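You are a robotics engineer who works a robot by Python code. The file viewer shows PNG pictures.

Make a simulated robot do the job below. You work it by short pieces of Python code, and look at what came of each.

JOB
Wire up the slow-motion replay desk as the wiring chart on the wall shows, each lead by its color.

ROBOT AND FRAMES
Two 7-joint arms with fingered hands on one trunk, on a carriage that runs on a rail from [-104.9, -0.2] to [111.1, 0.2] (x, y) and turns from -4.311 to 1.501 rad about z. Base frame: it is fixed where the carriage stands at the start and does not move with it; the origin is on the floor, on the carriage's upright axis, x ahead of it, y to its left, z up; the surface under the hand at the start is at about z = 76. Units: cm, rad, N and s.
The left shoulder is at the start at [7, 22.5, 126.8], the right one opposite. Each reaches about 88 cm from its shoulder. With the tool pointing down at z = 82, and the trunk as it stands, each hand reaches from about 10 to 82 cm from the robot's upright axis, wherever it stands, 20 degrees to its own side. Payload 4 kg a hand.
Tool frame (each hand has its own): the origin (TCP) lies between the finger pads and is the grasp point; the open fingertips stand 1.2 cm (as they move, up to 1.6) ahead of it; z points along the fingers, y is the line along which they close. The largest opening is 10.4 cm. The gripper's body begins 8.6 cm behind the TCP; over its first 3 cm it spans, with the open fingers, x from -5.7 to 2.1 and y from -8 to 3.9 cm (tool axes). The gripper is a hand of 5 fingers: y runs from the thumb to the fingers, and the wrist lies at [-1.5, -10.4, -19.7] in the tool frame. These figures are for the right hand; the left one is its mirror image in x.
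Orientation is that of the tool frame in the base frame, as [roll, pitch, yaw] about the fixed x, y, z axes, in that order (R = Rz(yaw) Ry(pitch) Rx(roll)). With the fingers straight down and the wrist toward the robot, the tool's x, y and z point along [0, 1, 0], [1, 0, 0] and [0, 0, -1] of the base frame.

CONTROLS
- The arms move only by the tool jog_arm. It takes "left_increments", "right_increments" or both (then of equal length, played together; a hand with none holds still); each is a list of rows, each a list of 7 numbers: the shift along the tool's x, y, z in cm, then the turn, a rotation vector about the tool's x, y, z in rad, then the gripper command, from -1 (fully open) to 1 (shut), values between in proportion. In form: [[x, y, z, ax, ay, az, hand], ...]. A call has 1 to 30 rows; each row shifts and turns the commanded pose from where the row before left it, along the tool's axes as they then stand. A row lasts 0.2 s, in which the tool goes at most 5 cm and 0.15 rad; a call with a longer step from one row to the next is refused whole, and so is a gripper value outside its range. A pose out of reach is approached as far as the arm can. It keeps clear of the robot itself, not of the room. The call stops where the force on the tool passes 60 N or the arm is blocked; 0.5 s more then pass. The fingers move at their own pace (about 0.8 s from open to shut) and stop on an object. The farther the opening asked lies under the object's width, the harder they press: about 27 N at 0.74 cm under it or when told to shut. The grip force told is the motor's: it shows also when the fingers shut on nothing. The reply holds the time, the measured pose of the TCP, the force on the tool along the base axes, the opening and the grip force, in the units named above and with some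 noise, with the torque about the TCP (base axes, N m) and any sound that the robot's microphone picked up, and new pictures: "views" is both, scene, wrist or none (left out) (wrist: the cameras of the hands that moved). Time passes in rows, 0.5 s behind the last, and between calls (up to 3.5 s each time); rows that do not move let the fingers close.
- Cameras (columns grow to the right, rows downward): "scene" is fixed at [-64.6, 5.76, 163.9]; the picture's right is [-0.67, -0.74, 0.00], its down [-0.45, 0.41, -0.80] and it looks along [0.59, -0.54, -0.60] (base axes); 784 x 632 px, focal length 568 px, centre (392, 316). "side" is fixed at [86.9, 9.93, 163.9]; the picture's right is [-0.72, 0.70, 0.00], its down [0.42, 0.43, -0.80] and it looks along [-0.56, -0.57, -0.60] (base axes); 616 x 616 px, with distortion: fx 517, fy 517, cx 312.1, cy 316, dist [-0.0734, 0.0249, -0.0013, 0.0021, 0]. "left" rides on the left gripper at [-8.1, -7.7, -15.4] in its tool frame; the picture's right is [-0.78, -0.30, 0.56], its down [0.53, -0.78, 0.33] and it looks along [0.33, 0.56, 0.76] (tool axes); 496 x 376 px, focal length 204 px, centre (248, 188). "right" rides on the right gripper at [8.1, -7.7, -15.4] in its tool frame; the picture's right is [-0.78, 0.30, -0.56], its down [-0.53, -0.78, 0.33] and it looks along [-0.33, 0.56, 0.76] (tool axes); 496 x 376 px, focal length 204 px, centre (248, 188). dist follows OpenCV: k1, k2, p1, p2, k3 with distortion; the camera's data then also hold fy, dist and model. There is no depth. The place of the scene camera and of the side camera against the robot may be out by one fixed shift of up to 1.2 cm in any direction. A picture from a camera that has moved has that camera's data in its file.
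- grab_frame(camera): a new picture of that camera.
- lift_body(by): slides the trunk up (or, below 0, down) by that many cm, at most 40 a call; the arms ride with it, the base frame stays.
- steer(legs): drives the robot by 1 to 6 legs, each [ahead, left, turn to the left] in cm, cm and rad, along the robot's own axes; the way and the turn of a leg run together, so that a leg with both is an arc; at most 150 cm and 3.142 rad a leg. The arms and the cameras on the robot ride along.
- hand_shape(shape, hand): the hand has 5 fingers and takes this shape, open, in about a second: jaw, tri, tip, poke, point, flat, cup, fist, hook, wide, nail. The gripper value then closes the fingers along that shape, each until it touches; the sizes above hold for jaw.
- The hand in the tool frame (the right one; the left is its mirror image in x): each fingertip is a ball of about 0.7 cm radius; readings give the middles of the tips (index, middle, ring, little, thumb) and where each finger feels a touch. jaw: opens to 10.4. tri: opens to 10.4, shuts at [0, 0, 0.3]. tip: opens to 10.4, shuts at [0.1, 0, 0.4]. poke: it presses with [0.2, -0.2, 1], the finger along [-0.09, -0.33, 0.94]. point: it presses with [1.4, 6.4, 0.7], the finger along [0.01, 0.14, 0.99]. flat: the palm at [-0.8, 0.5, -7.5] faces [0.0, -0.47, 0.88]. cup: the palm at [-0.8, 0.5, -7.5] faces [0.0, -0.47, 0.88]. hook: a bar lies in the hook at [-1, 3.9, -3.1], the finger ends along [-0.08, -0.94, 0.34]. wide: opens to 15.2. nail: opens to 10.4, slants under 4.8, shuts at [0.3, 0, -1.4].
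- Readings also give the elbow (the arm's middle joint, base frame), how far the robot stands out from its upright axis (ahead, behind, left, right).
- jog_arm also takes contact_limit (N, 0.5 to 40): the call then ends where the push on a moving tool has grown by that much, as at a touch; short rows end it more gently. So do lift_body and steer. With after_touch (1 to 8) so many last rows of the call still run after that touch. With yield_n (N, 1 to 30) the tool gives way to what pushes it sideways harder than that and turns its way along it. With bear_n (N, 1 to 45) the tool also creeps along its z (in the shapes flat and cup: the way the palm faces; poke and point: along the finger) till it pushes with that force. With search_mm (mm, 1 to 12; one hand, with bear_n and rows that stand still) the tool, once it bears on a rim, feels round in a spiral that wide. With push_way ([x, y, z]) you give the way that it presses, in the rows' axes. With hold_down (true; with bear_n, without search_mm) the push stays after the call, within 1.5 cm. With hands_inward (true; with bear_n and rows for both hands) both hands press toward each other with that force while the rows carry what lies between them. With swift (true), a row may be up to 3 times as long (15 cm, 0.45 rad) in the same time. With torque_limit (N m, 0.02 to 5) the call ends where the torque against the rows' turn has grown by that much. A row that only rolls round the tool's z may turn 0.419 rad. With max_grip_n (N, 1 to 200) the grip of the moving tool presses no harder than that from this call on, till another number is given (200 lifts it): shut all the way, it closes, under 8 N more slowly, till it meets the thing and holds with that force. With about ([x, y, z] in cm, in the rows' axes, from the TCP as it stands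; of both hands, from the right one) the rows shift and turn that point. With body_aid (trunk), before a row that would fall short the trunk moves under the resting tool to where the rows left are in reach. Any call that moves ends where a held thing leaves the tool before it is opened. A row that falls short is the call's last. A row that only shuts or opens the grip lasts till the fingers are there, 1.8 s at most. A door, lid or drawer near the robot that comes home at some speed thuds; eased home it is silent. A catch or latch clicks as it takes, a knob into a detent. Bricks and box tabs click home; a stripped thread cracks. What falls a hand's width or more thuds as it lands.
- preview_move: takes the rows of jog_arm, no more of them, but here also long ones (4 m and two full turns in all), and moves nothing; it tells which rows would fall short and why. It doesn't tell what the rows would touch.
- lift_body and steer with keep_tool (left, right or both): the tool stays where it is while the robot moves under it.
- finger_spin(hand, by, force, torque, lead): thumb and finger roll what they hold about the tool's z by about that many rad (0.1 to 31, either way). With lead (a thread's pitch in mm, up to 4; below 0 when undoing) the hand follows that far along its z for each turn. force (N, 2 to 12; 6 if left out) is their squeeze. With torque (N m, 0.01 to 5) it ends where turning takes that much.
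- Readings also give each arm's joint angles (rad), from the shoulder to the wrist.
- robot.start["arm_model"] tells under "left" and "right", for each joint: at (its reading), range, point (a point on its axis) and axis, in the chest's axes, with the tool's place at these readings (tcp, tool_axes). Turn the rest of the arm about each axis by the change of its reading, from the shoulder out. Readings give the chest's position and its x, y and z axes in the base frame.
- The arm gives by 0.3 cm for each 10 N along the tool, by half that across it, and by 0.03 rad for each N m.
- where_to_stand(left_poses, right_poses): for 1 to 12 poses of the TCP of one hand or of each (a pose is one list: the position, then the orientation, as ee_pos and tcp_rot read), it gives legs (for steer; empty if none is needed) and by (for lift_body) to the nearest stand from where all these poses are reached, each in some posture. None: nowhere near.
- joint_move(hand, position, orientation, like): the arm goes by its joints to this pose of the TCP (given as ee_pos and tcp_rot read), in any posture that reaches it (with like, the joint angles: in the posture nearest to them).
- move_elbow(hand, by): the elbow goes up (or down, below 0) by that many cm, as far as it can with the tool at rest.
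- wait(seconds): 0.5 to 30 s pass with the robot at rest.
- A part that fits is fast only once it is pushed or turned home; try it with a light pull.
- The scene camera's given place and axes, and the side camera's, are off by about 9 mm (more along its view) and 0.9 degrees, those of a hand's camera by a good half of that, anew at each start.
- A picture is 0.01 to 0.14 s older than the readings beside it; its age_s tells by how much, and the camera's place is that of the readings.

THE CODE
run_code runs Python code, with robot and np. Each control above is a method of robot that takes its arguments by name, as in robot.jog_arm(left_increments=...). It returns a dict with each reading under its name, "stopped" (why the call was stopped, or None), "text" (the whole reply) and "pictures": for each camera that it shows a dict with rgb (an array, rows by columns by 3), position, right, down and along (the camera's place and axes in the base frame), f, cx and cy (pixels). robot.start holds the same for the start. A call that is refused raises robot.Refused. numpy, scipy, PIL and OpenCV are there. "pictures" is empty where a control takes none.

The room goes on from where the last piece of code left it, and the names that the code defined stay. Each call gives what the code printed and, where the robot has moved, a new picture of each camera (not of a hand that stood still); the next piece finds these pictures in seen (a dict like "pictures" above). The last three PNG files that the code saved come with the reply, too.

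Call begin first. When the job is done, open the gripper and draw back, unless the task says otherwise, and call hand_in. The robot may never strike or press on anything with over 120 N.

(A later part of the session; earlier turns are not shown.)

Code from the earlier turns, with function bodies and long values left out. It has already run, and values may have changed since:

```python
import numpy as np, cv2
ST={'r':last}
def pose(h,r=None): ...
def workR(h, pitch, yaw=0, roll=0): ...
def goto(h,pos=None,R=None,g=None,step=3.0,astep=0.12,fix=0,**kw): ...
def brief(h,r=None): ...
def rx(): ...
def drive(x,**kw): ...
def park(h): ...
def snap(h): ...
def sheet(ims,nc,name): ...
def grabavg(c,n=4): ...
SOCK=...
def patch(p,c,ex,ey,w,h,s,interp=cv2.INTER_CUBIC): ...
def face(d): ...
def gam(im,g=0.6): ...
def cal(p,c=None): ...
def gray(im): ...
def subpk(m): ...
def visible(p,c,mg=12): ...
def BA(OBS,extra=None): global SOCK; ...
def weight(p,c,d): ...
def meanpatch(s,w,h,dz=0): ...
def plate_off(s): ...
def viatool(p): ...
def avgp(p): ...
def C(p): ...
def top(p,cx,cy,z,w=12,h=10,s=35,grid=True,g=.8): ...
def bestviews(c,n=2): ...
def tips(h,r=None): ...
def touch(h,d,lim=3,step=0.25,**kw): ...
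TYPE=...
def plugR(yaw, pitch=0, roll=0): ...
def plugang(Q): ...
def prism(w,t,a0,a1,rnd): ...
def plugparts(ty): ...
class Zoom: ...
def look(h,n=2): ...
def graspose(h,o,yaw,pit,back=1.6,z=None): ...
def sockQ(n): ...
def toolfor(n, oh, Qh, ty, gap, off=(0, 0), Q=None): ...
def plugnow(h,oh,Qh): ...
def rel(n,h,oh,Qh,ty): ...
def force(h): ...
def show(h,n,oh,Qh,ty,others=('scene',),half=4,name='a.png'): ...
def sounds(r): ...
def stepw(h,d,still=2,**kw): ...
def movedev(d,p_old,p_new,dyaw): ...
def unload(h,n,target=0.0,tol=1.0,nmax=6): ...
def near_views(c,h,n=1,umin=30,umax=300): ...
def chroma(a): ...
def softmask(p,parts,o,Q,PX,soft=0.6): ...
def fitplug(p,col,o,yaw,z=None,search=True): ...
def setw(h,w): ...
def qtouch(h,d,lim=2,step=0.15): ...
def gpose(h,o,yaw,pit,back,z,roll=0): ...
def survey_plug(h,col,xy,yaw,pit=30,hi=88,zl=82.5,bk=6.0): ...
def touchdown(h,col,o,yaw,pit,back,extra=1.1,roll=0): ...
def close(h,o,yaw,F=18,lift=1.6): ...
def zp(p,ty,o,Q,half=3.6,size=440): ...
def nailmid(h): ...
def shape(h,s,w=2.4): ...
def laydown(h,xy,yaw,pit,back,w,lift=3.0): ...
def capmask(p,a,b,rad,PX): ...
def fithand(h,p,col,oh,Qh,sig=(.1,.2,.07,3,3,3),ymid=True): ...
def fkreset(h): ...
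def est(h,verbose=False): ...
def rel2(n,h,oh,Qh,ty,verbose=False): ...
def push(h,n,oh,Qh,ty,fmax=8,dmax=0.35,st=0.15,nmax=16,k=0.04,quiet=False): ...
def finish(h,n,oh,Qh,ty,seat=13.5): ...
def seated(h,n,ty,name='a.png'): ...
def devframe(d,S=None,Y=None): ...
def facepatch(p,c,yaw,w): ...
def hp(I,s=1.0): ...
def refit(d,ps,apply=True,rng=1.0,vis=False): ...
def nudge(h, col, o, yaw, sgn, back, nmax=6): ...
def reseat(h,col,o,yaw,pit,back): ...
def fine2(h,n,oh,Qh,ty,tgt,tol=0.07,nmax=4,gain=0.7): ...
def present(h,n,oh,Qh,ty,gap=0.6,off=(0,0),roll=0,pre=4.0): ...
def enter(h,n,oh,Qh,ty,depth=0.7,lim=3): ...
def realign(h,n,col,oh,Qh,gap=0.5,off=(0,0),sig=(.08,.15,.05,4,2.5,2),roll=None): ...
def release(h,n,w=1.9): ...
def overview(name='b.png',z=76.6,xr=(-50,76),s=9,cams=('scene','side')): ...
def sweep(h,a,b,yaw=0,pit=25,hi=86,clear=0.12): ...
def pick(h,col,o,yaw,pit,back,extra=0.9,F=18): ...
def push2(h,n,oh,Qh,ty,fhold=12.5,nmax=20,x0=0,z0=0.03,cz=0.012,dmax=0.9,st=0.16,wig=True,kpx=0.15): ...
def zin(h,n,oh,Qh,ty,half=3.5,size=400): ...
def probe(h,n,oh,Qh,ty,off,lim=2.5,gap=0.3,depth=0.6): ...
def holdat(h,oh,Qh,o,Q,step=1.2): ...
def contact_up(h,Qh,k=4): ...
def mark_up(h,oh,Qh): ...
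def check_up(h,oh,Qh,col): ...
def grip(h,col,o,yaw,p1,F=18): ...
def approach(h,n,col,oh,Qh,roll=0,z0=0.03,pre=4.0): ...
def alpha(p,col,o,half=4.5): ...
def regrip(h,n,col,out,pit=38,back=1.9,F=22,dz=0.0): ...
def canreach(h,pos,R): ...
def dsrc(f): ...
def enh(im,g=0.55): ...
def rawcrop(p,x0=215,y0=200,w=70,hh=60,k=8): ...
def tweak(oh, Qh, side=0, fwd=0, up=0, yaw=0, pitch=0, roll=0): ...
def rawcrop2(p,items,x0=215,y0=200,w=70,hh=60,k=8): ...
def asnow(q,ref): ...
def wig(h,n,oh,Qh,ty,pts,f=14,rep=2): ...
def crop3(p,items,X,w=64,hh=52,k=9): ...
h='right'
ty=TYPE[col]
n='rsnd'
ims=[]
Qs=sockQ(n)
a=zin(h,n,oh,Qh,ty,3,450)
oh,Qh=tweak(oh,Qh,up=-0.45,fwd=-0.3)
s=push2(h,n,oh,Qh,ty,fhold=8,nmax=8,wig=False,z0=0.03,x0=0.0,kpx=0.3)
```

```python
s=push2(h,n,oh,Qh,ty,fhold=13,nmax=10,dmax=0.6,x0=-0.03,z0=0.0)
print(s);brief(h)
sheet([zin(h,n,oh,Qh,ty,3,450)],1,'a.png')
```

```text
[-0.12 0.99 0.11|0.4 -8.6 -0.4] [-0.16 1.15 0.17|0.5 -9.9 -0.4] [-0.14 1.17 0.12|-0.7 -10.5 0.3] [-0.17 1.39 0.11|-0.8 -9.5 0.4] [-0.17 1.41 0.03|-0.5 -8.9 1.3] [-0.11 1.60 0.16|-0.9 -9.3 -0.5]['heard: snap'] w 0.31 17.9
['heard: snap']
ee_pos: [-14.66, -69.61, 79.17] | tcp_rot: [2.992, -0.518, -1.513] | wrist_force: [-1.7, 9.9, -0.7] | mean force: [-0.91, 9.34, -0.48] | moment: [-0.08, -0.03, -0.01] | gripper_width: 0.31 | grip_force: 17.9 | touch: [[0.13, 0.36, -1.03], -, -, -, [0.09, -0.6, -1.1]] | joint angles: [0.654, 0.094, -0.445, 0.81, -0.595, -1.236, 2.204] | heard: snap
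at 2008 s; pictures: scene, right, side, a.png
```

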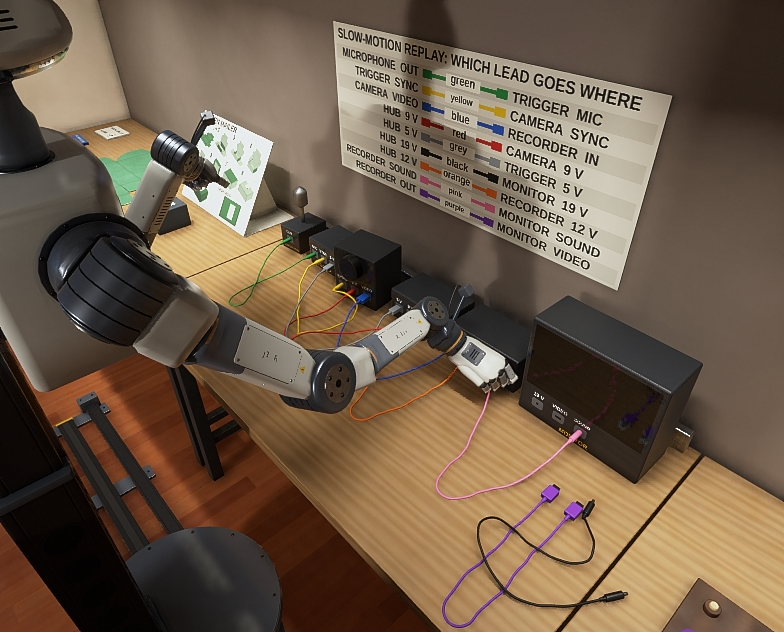

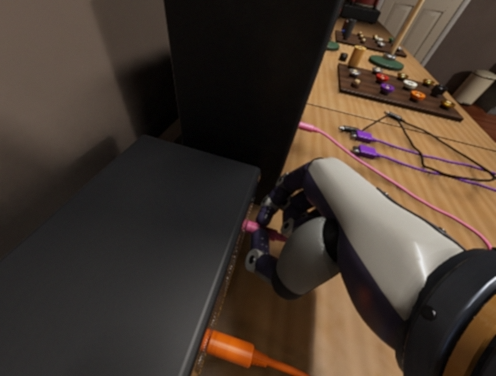

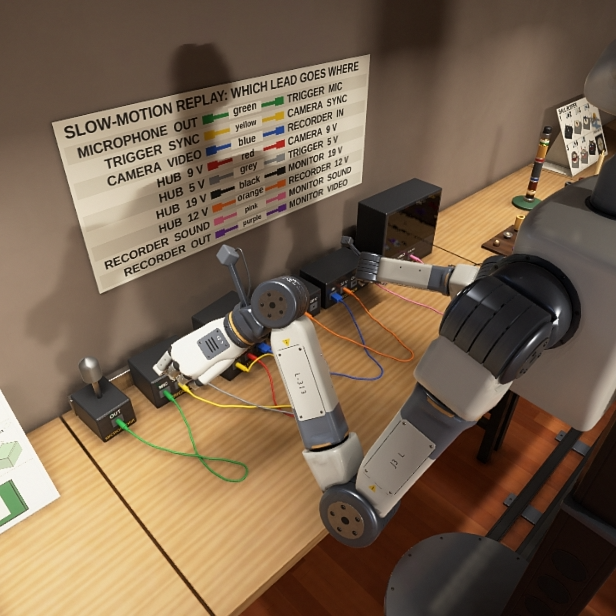

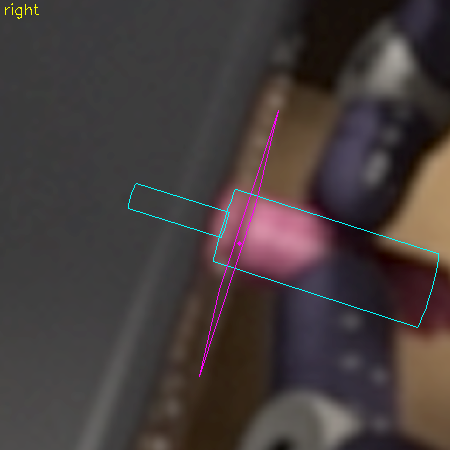

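```python
finish(h,n,oh,Qh,ty,seat=10)
p=look(h,4)
a=enh(Zoom(p,SOCK['rsnd']+np.array([0,1.5,0]),3.5,400).im);b=enh(Zoom(p,SOCK['msnd']+np.array([0,1.5,0]),3.5,400).im)
park('right')
goto('right',np.array([rx()-38,-48,114.]),workR('right',40,0))
h='left';col='black';ty=TYPE[col];n='h19'
goto(h,np.array([rx()+15,-48,100.]),workR(h,27,-30))
drive(-48)
goto(h,np.array([-50,-44,90.]),workR(h,27,-33))
p,o,yaw,s=survey_plug(h,col,(-55.6,-48.6),-33,pit=27,zl=82.5,bk=5.5)
sheet([a,b,zp(p,ty,o,plugR(yaw),size=400)],3,'a.png');brief(h)
```

```text
[-0.13 1.69 0.19|-0.8 -12.0 -0.2] w 0.3 17.6
pull test [0.83 2.51 0.73] moved -0.14 depth 1.39 [] [-0.3   0.48  1.22]
goto off by 0.47 0.003
goto off by 0.5 0.008
fit [-55.52 -47.91  76.5 ] -30.3 0.83
ee_pos: [-52.73, -44.36, 81.01] | tcp_rot: [-3.138, 0.477, 0.991] | wrist_force: [0.4, -0.3, -0.6] | mean force: [-0.02, 0.21, 0.11] | moment: [0.01, -0.01, 0.01] | gripper_width: 2.06 | grip_force: 0.1 | joint angles: [0.152, -0.026, -1.004, 1.658, -0.66, -1.641, 2.08]
at 2040 s; pictures: scene, right, left, side, a.png
```

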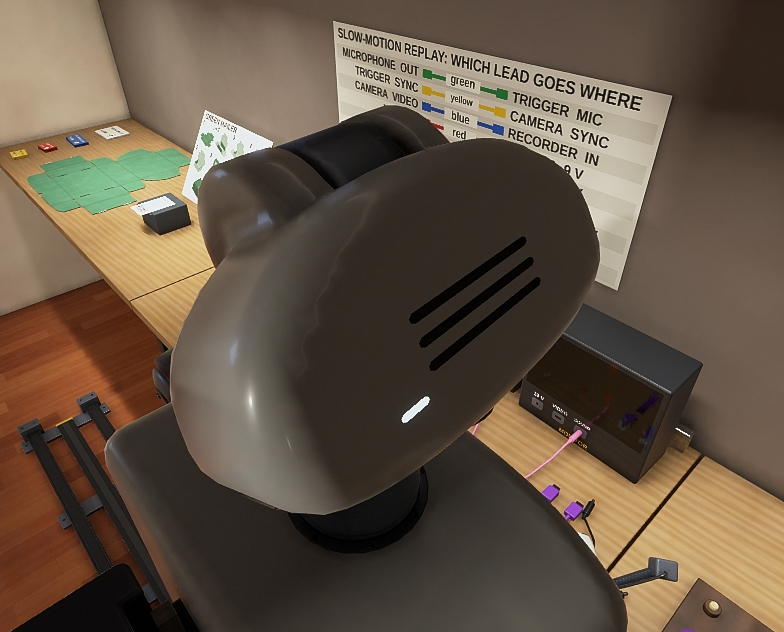

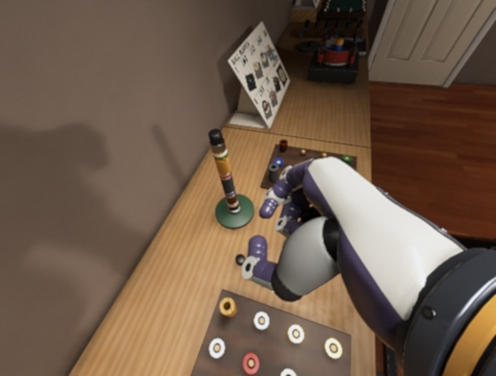

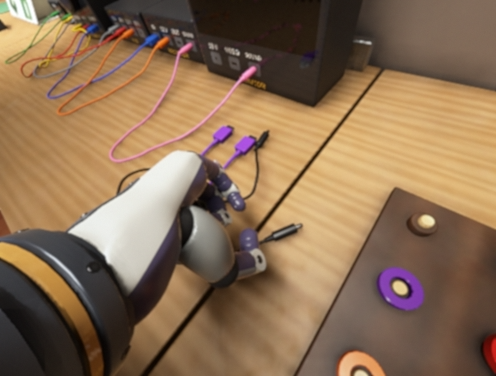

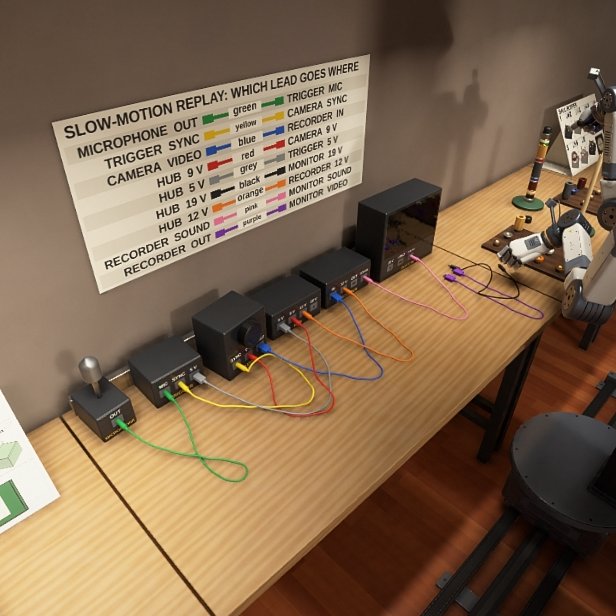

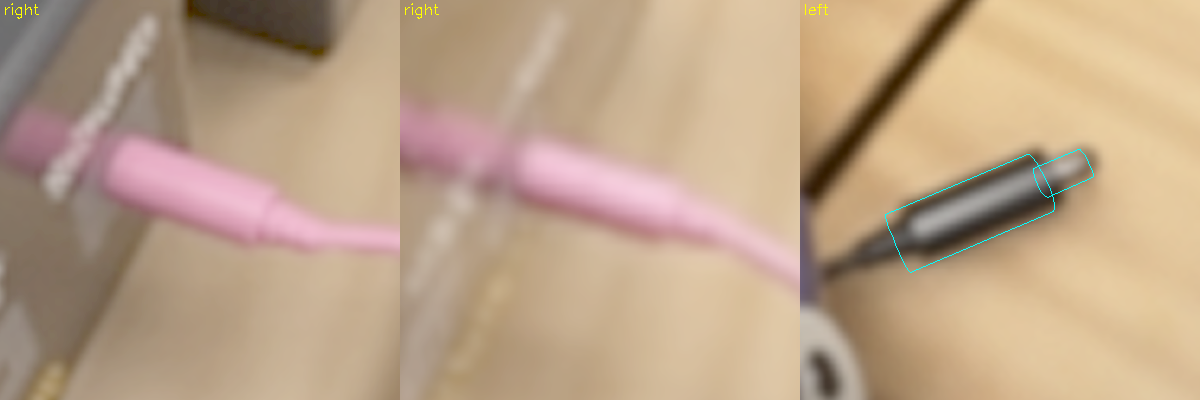

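```python
o=o+plugR(yaw)@np.array([0.0,0.15,0])
res=pick(h,col,o,yaw,27,1.7)
print(res);brief(h)
```

```text
touch True None tips rel [[1.87, -1.78, 0.32], [-1.63, -1.79, 0.38]] z [76.82 76.88] q [0.417, -0.028, -1.278, 1.34, -0.379, -1.635, 2.436]
shut w 1.05 3.7 [[-0.14, 0.72, -1.24], None, None, None, [-0.19, -0.73, -1.43]]
held w 0.52 8.1 [[-0.31, 0.45, -1.14], None, None, None, [-0.28, -0.69, -1.2]] [-0.42, 0.89, -1.37] [-0.31, -1.2, -1.52]
inhand d(side,fwd,up,yaw,pitch,roll) [ 0.07 -0.21  0.02 -3.78 -2.13 -0.12] tip shift [-0.1  -0.22 -0.07]
up0 1.01 1.13
(array([-1.52, -0.22, -0.45]), array([[-0.05, -0.87, -0.49],
       [ 1.  , -0.06,  0.  ],
       [ 0.04,  0.49, -0.87]]))
ee_pos: [-54.83, -46.96, 77.08] | tcp_rot: [3.138, 0.472, 1.038] | wrist_force: [0.1, -0.4, 0.1] | mean force: [0.02, -0.19, -0.03] | moment: [0.0, 0.0, 0.02] | gripper_width: 0.52 | grip_force: 8.3 | touch: [[-0.29, 0.34, -1.14], -, -, -, [-0.27, -0.74, -1.21]] | joint angles: [0.421, -0.023, -1.265, 1.389, -0.379, -1.672, 2.409]
at 2054 s; pictures: scene, left, side, c.png
```

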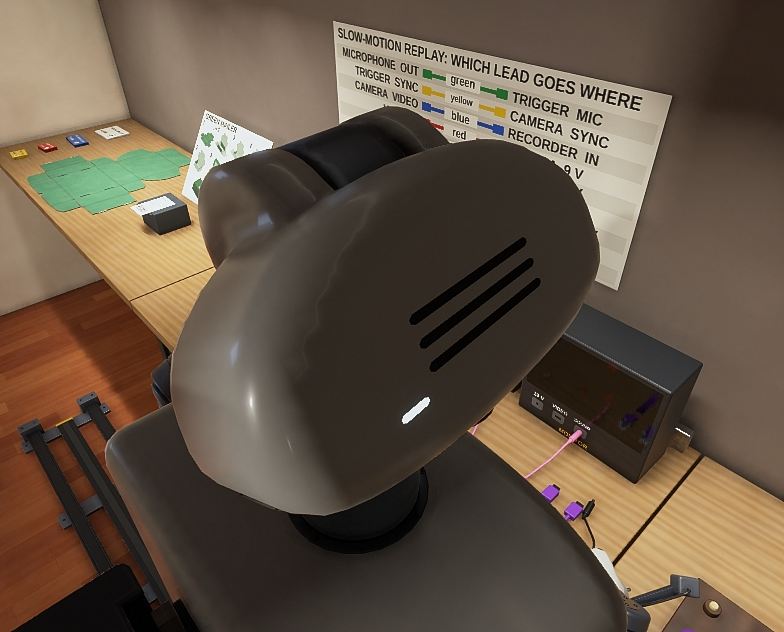

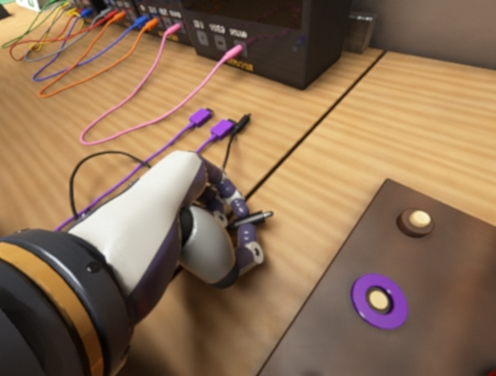

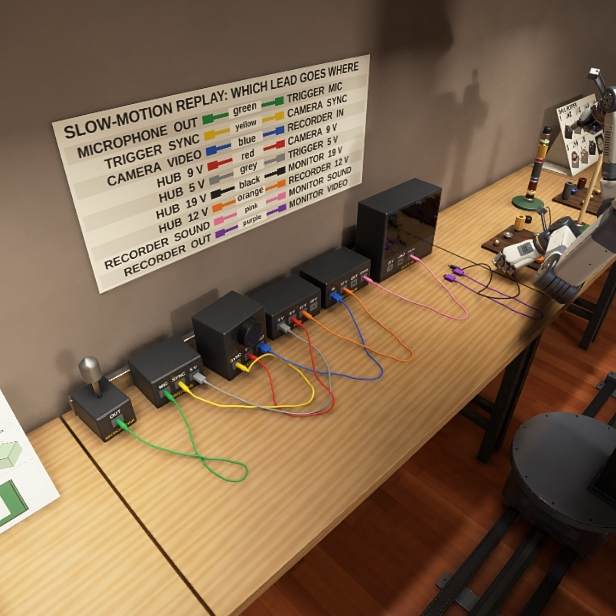

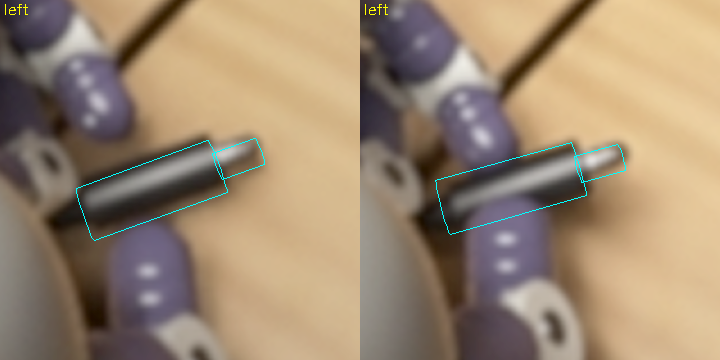

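```python
oh,Qh=res
oh,Qh=tweak(oh,Qh,fwd=0.12,yaw=2,pitch=2)
P,R=pose(h)
goto(h,np.array([-53,-44,84.]),R,step=0.8,astep=0.06)
goto(h,np.array([-40,-36,90.]),workR(h,27,-20),step=1.0,astep=0.06,contact_limit=4)
goto(h,np.array([-20,-36,90.]),workR(h,27,0),step=1.0,astep=0.06,contact_limit=4)
r=drive(-27,contact_limit=4);print(r['stopped'],rx())
r=goto(h,np.array([6.5,-58,86.]),workR(h,27,0),step=1.0,astep=0.06,contact_limit=4);print(r['stopped'])
p=look(h,6)
oo,Q=plugnow(h,oh,Qh)
refit('hub',[p],False)
brief(h)
sheet([zp(p,ty,oo,Q,size=450),Zoom(p,SOCK[n],5,450).sock(n).im],2,'a.png')
o2,Q2=fithand(h,p,col,oh,Qh,sig=(0.15,0.3,0.07,5,3,3))
```

```text
None -26.66
goto off by 0.42 0.003
None
refit hub dx,dy [0.05 0.04] dyaw -0.12 ncc [0.91]
ee_pos: [6.81, -57.76, 86.08] | tcp_rot: [3.141, 0.469, 1.572] | wrist_force: [-0.1, 0.2, -0.1] | mean force: [-0.15, 0.04, -0.37] | moment: [0.01, -0.02, 0.01] | gripper_width: 0.48 | grip_force: 8.3 | touch: [[-0.33, 0.43, -1.06], -, -, -, [-0.29, -0.64, -1.25]] | joint angles: [0.234, 0.211, -0.171, 1.684, -0.473, -1.569, 1.827]
inhand d(side,fwd,up,yaw,pitch,roll) [-0.07  0.12 -0.03  5.29  0.   -0.11] tip shift [ 0.17  0.11 -0.03]
at 2087 s; pictures: scene, right, left, side, a.png
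```

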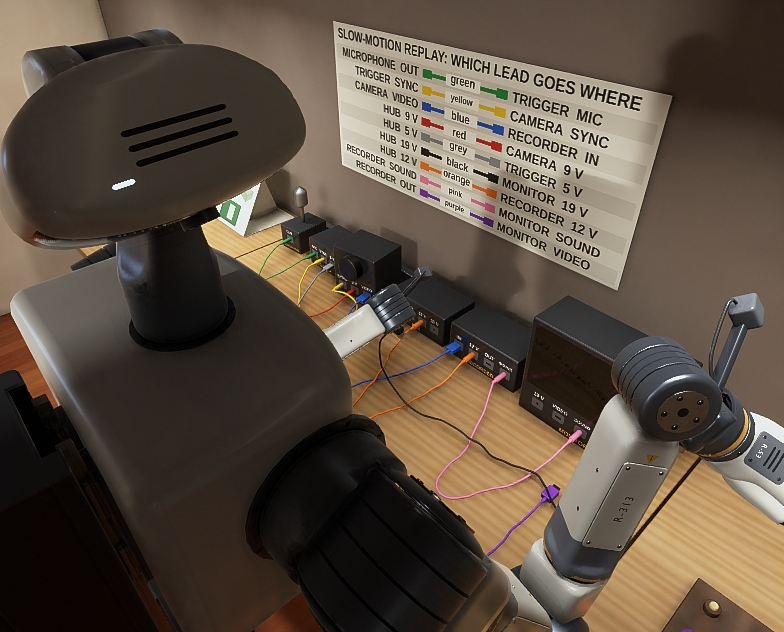

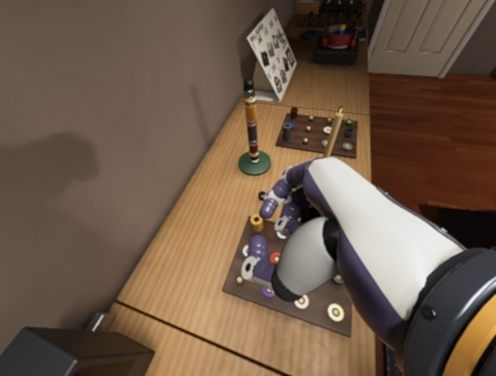

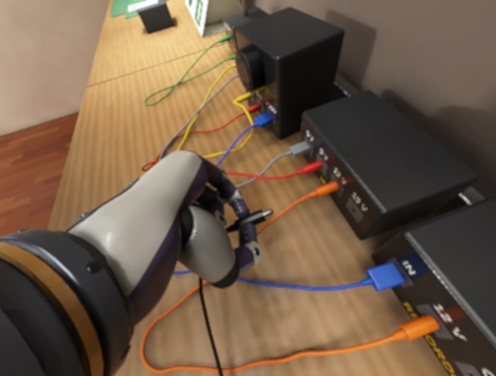

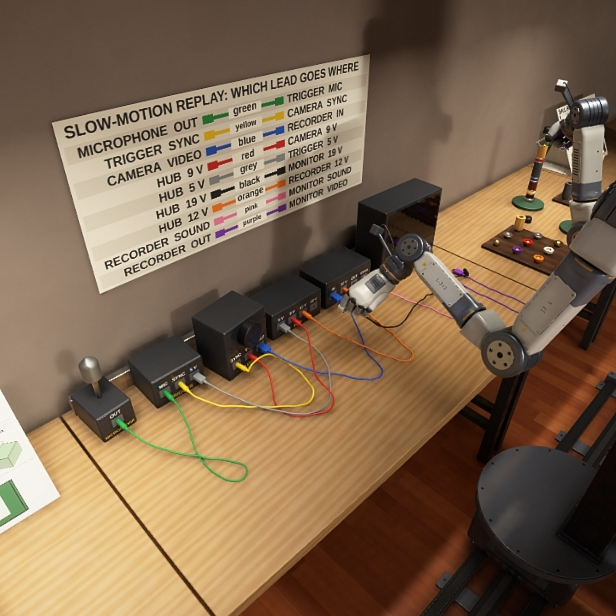

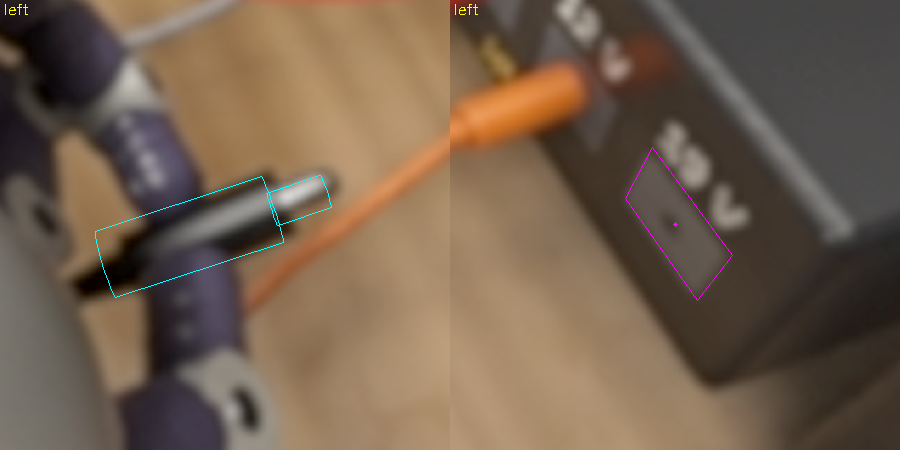

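```python
oh,Qh=o2,Q2
oo,Q=plugnow(h,oh,Qh)
a=zp(p,ty,oo,Q,size=450)
present(h,n,oh,Qh,ty,off=(0.05,0),roll=16,pre=4.0,gap=0.8)
oh=check_up(h,oh,Qh,col)
p=look(h,6);oo,Q=plugnow(h,oh,Qh)
sheet([a,enh(Zoom(p,oo,3,550).plug(ty,oo,Q).sock(n).im)],2,'a.png');brief(h)
```

```text
presented [ 0.04 -0.84 -0.05] [ 0.76  0.01 16.17] q [0.534, 0.155, -0.415, 0.948, -0.71, -1.299, 2.112] [[-0.33, 0.38, -1.09], None, None, None, [-0.27, -0.71, -1.23]]
height in pinch: touch -0.05 model -0.03
ee_pos: [7.06, -67.42, 78.7] | tcp_rot: [2.823, 0.434, 1.381] | wrist_force: [0.7, -0.2, 0.0] | mean force: [-0.34, -0.12, -0.32] | moment: [-0.01, -0.02, 0.0] | gripper_width: 0.48 | grip_force: 8.1 | touch: [[-0.33, 0.4, -1.1], -, -, -, [-0.33, -0.74, -1.19]] | joint angles: [0.534, 0.157, -0.415, 0.948, -0.71, -1.299, 2.112]
at 2096 s; pictures: scene, left, side, a.png
```

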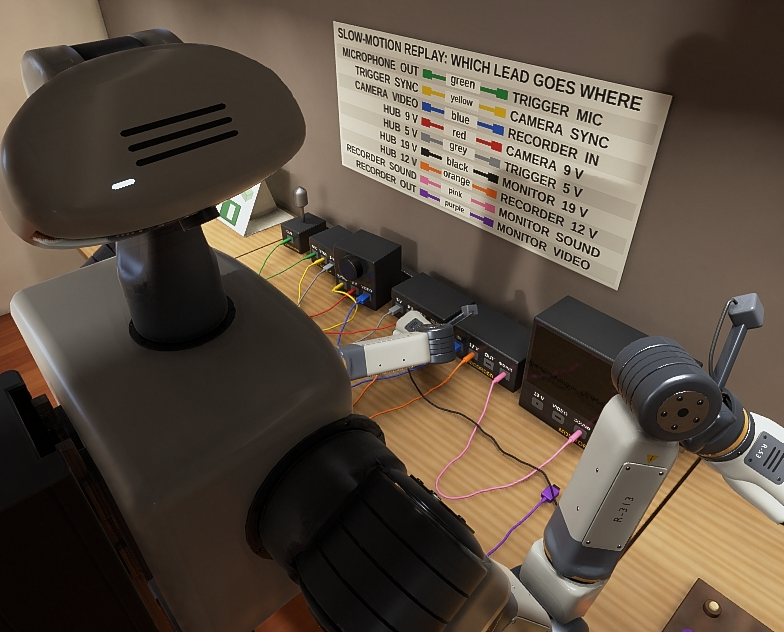

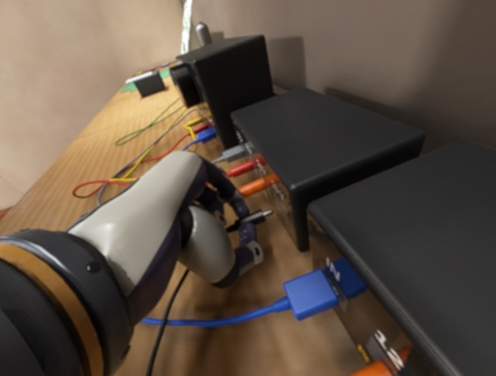

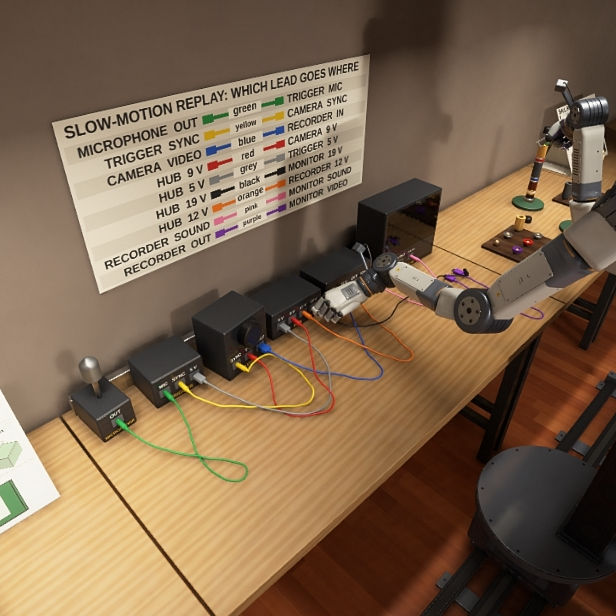

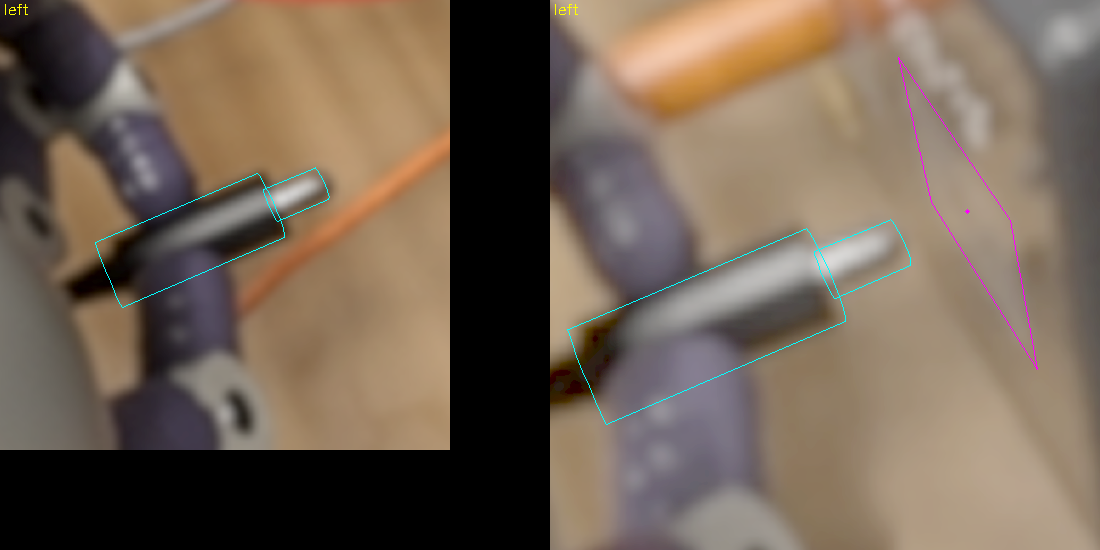

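```python
ims=[]
for off in [(0.07,0.0),(0.14,-0.2),(0.0,0.18),(0.2,-0.4),(0.22,0.0)]:
    e,F=probe(h,n,oh,Qh,ty,off,lim=2.5,gap=0.35)
    ims.append(enh(zin(h,n,oh,Qh,ty,2.5,360)))
    if e[1]+0.05*F[1]>0.12: break
sheet(ims,3,'a.png')
```

```text
probe (0.07, 0.0) from [ 0.05 -0.41 -0.01] to [0.08 0.06 0.02] F [-0.32 -0.61 -0.55] True []
probe (0.14, -0.2) from [ 0.15 -0.39 -0.15] to [ 0.2   0.09 -0.  ] F [ 0.23 -1.21 -0.45] True []
probe (0.0, 0.18) from [-0.04 -0.45  0.15] to [ 0.   -0.05  0.18] F [ 1.21 -0.08  0.3 ] True []
probe (0.2, -0.4) from [ 0.14 -0.25 -0.43] to [ 0.18 -0.1  -0.41] F [-0.07 -0.85 -0.3 ] True []
probe (0.22, 0.0) from [ 0.11 -0.37  0.06] to [0.12 0.12 0.19] F [ 0.19 -1.16 -0.23] True []
at 2117 s; pictures: scene, left, side, a.png
```

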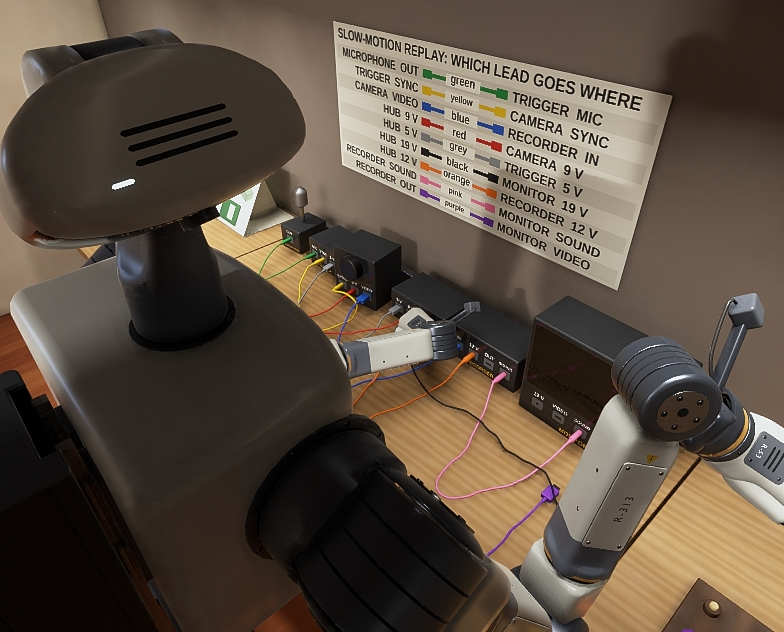

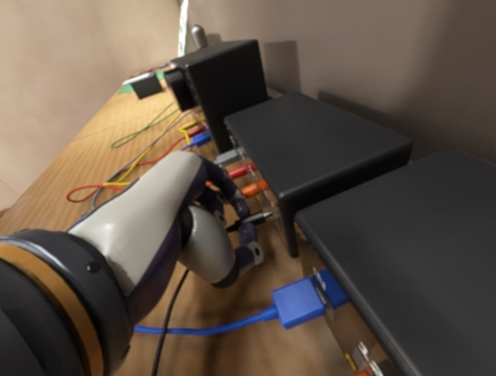

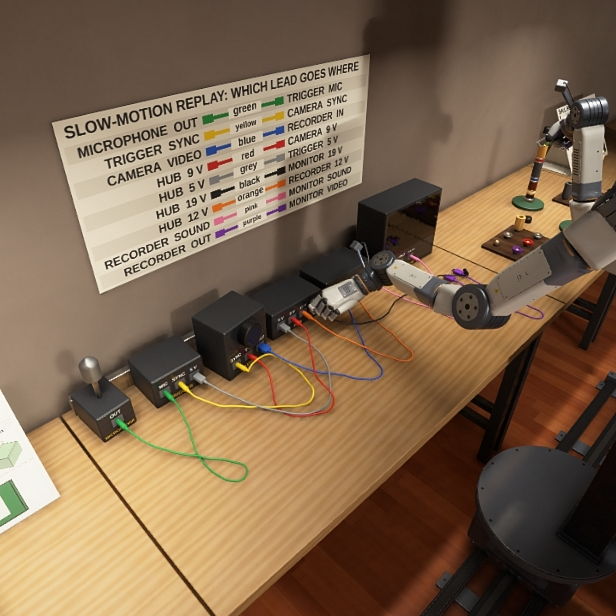

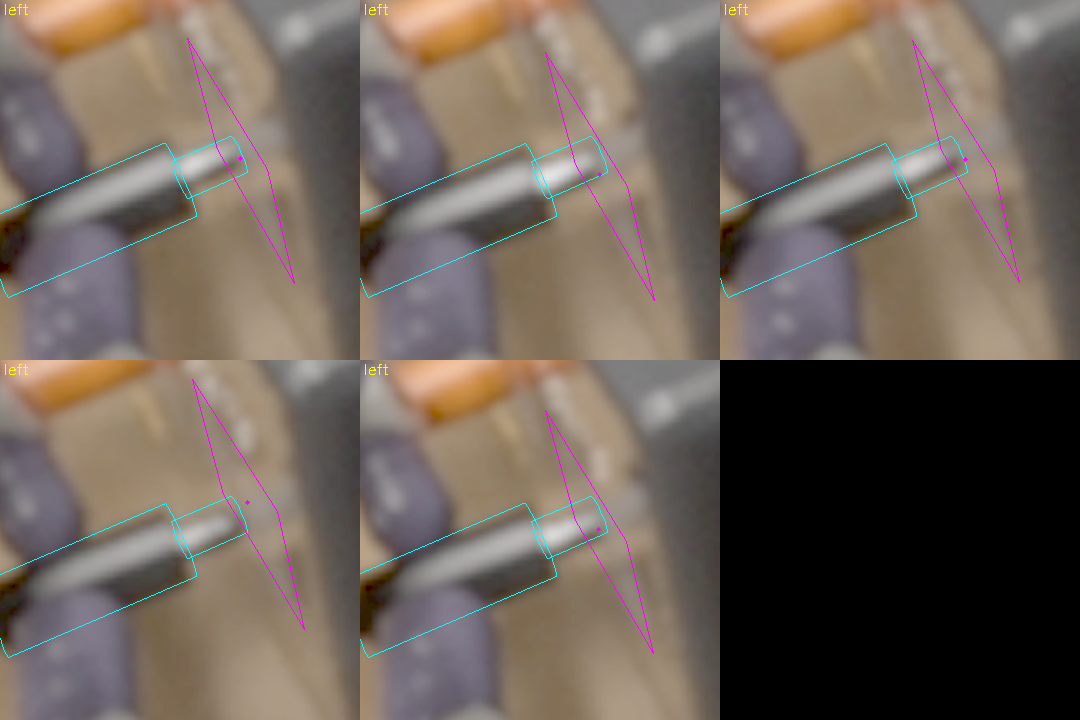

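```python
s=push2(h,n,oh,Qh,ty,fhold=7,nmax=7,wig=False,z0=0.05,x0=0.13,kpx=0.4)
print(s);brief(h)
sheet([enh(zin(h,n,oh,Qh,ty,3,450))],1,'a.png')
```

```text
[0.30 0.21 0.17|-0.0 -2.8 -0.0] [0.21 0.28 -0.03|0.6 -5.1 1.0] [0.20 0.33 -0.00|0.3 -8.1 -0.8] w 0.45 18.3
[]
ee_pos: [7.21, -68.55, 78.81] | tcp_rot: [2.824, 0.434, 1.375] | wrist_force: [0.9, 8.3, -1.3] | mean force: [0.26, 8.08, -0.82] | moment: [-0.09, 0.0, -0.04] | gripper_width: 0.45 | grip_force: 18.3 | touch: [[-0.39, 0.4, -0.92], -, -, -, [-0.4, -0.69, -0.93]] | joint angles: [0.574, 0.14, -0.405, 0.88, -0.721, -1.267, 2.114]
at 2121 s; pictures: scene, side, a.png
```

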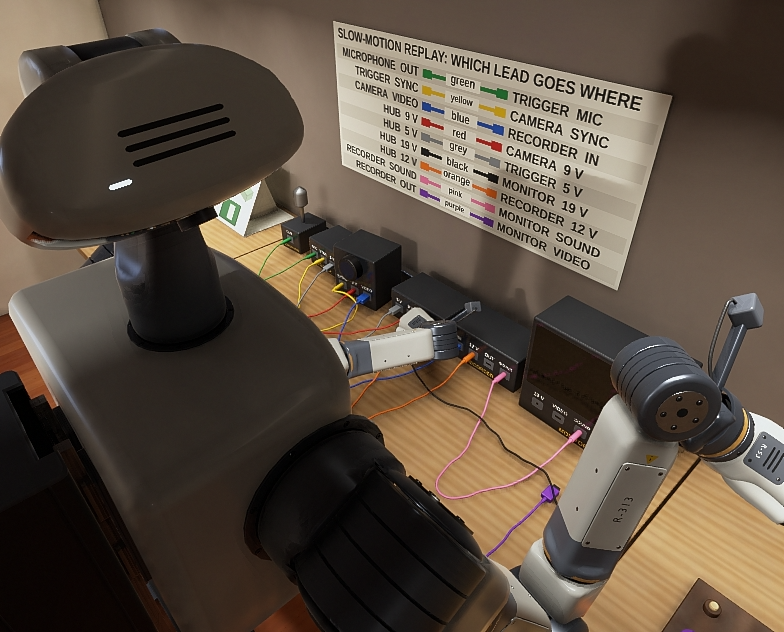

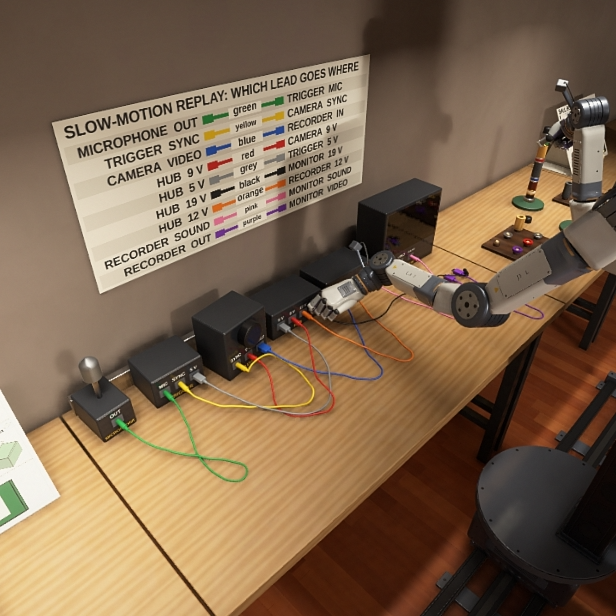

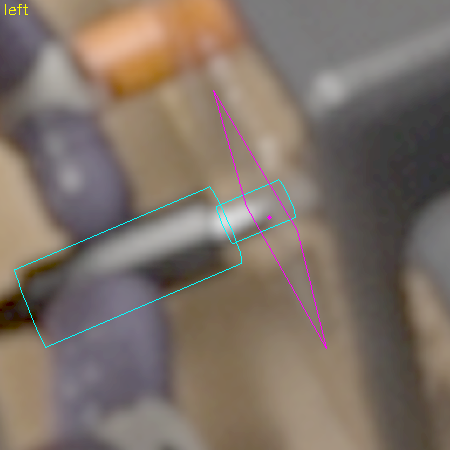

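```python
s=push2(h,n,oh,Qh,ty,fhold=13.5,nmax=14,dmax=0.7,x0=0.17,z0=0.05)
print(s);brief(h)
sheet([enh(zin(h,n,oh,Qh,ty,3,450))],1,'a.png')
```

```text
[0.15 0.43 0.22|0.6 -8.9 -0.9] [0.08 0.44 0.13|0.1 -11.6 -0.4] [0.21 0.48 0.15|-0.4 -11.6 -0.7] [0.19 0.51 0.12|-0.7 -13.7 -0.2] [0.18 0.53 0.17|-0.7 -14.3 -1.2] [0.05 0.65 0.30|-1.0 -9.9 -1.1] [0.02 0.72 0.31|-1.7 -12.2 -0.5] [0.06 0.88 0.32|-2.9 -11.7 -0.5] [0.09 1.13 0.43|-3.7 -10.4 -1.5] [0.09 1.17 0.41|-2.3 -8.7 -0.7] [0.04 1.35 0.30|-2.1 -9.9 1.6] [0.04 1.48 0.32|-1.5 -11.2 1.8] [0.05 1.56 0.35|-1.5 -10.5 1.4]['heard: snap'] w 0.48 18.1
['heard: snap']
ee_pos: [7.16, -69.74, 79.18] | tcp_rot: [2.825, 0.44, 1.377] | wrist_force: [-1.8, 10.0, 1.6] | mean force: [-1.59, 10.51, 1.35] | moment: [-0.08, 0.0, -0.01] | gripper_width: 0.48 | grip_force: 18.1 | touch: [[-0.21, 0.43, -1.03], -, -, -, [-0.25, -0.8, -0.74]] | joint angles: [0.625, 0.122, -0.405, 0.798, -0.724, -1.237, 2.133] | heard: snap
at 2134 s; pictures: scene, left, side, a.png
```

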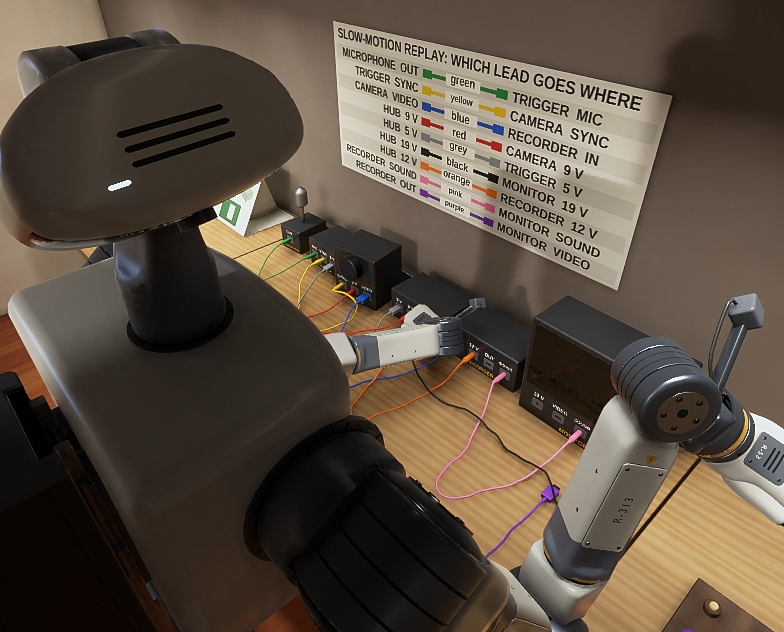

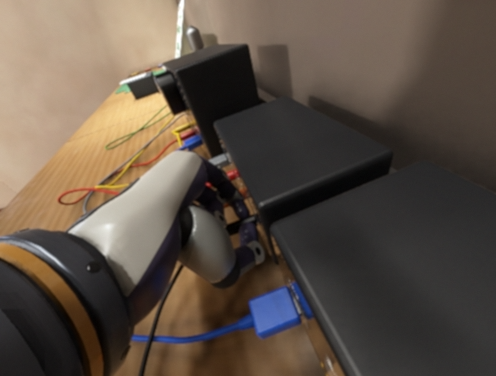

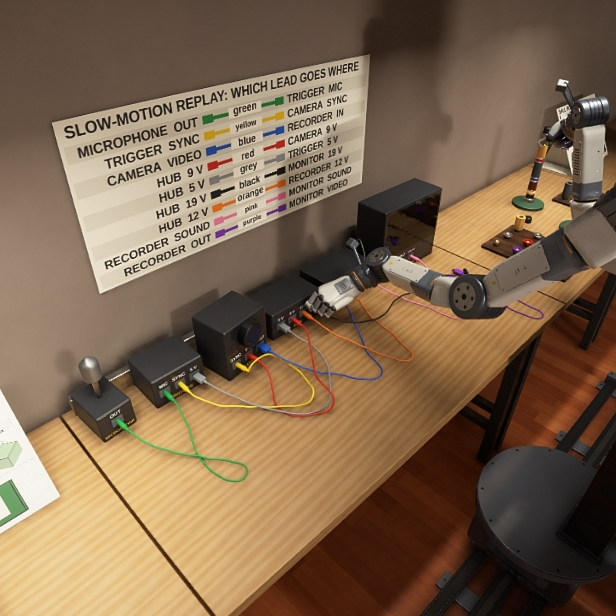

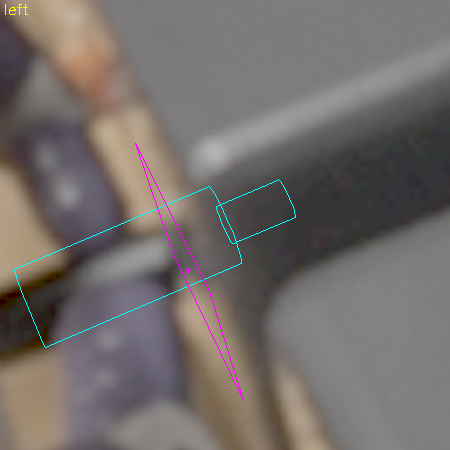

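```python
finish(h,n,oh,Qh,ty,seat=10)
p=look(h,4)
a=enh(Zoom(p,SOCK['h19']+np.array([2,1.5,0]),5,500).im)
park(h)
drive(-4)
park('right')
h='right'
goto(h,np.array([-34,-48,92.]),workR(h,30,0))
p=look(h,4)
sheet([a,top(p,-40,-54,76.5,w=26,h=20,s=28)],2,'a.png')
```

```text
[-0.04 1.80 0.40|-1.7 -10.9 1.2] w 0.44 18.1
pull test [-0.54  1.49  0.  ] moved -0.03 depth 1.64 [] [ 0.17  0.05 -0.12]
goto off by 0.54 0.002
goto off by 0.45 0.003
goto off by 0.43 0.005
goto off by 0.44 0.009
at 2152 s; pictures: scene, right, left, side, a.png
```

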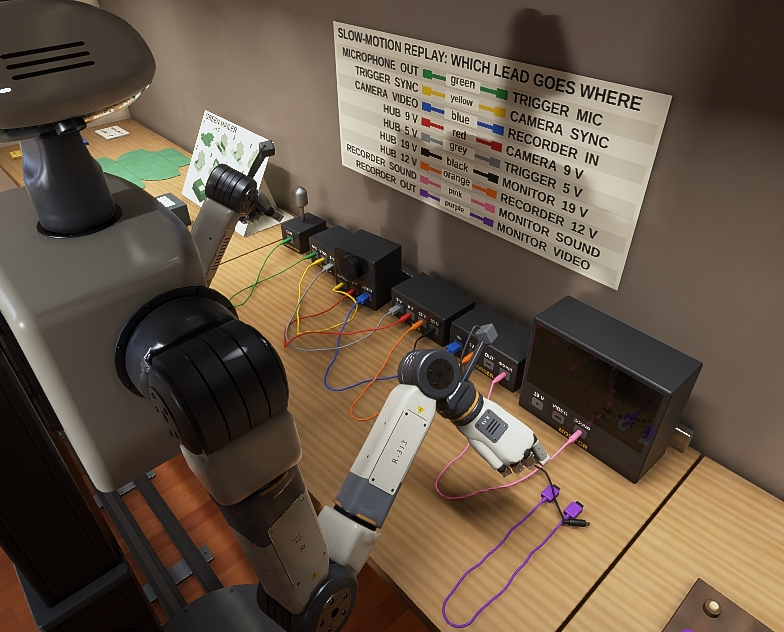

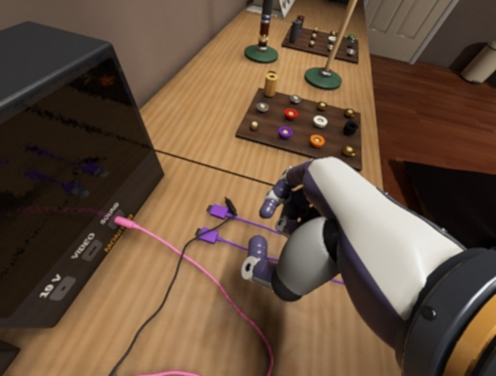

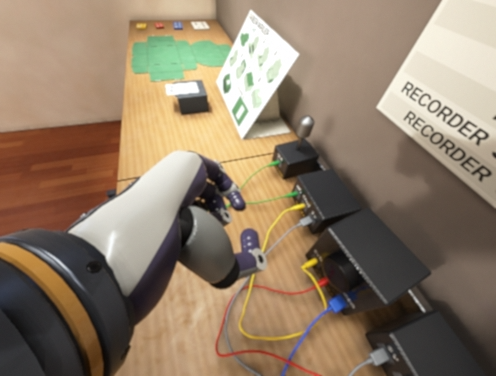

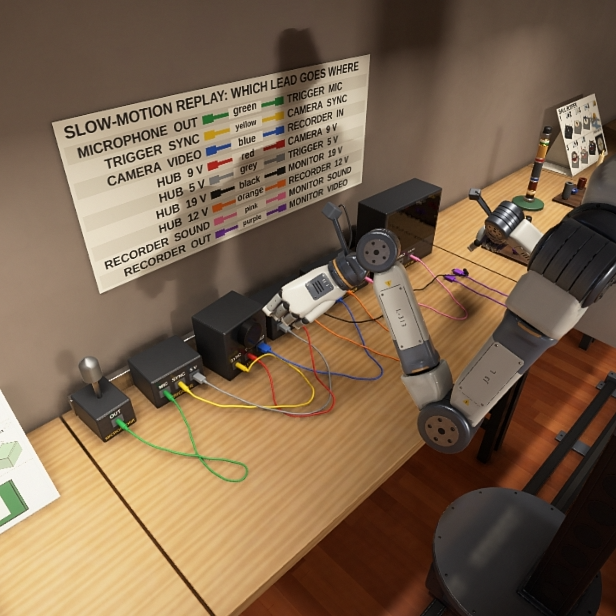

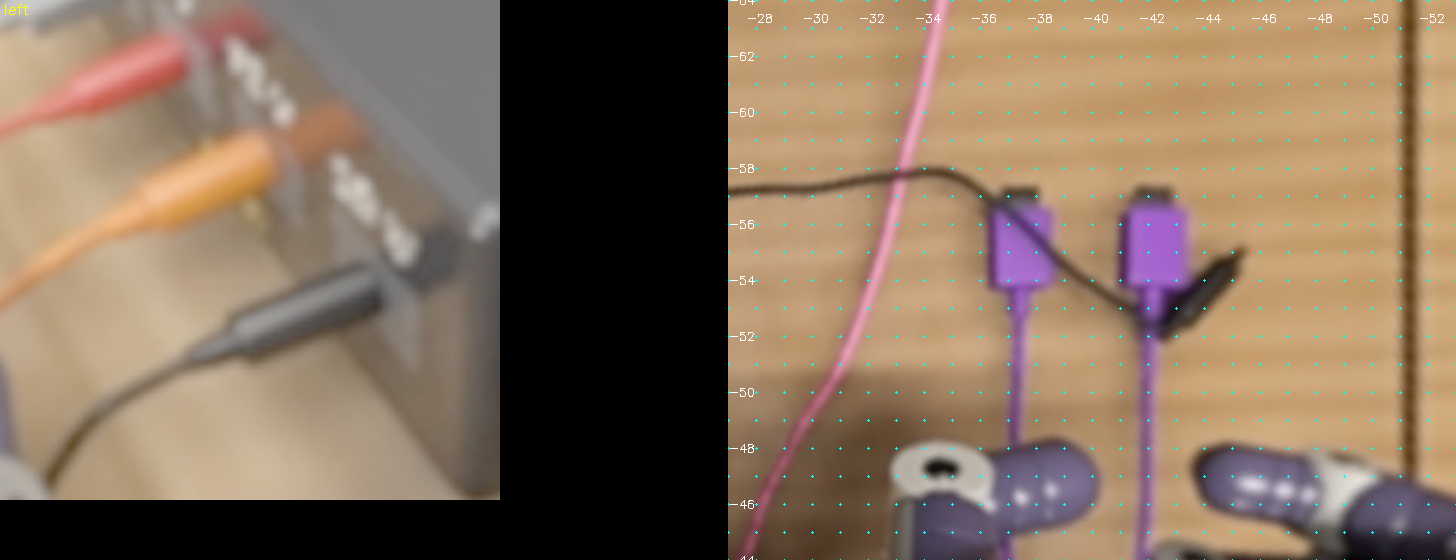

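```python
n='m19'
drive(-10)
p,o,yaw,s=survey_plug(h,col,(-44.8,-54.6),-42,pit=28,zl=82.5,bk=5.5)
sheet([zp(p,ty,o,plugR(yaw),size=450)],1,'a.png');brief(h)
```

```text
fit [-44.71 -54.53  76.5 ] -44.6 0.88
ee_pos: [-41.51, -50.64, 81.24] | tcp_rot: [-3.141, -0.484, -2.301] | wrist_force: [-1.0, -0.1, -0.4] | mean force: [-0.22, 0.02, 0.0] | moment: [0.0, 0.0, 0.01] | gripper_width: 1.78 | grip_force: 0.0 | joint angles: [0.288, -0.031, -0.15, 1.433, -0.777, -1.904, 2.41]
at 2157 s; pictures: scene, right, left, side, a.png
```

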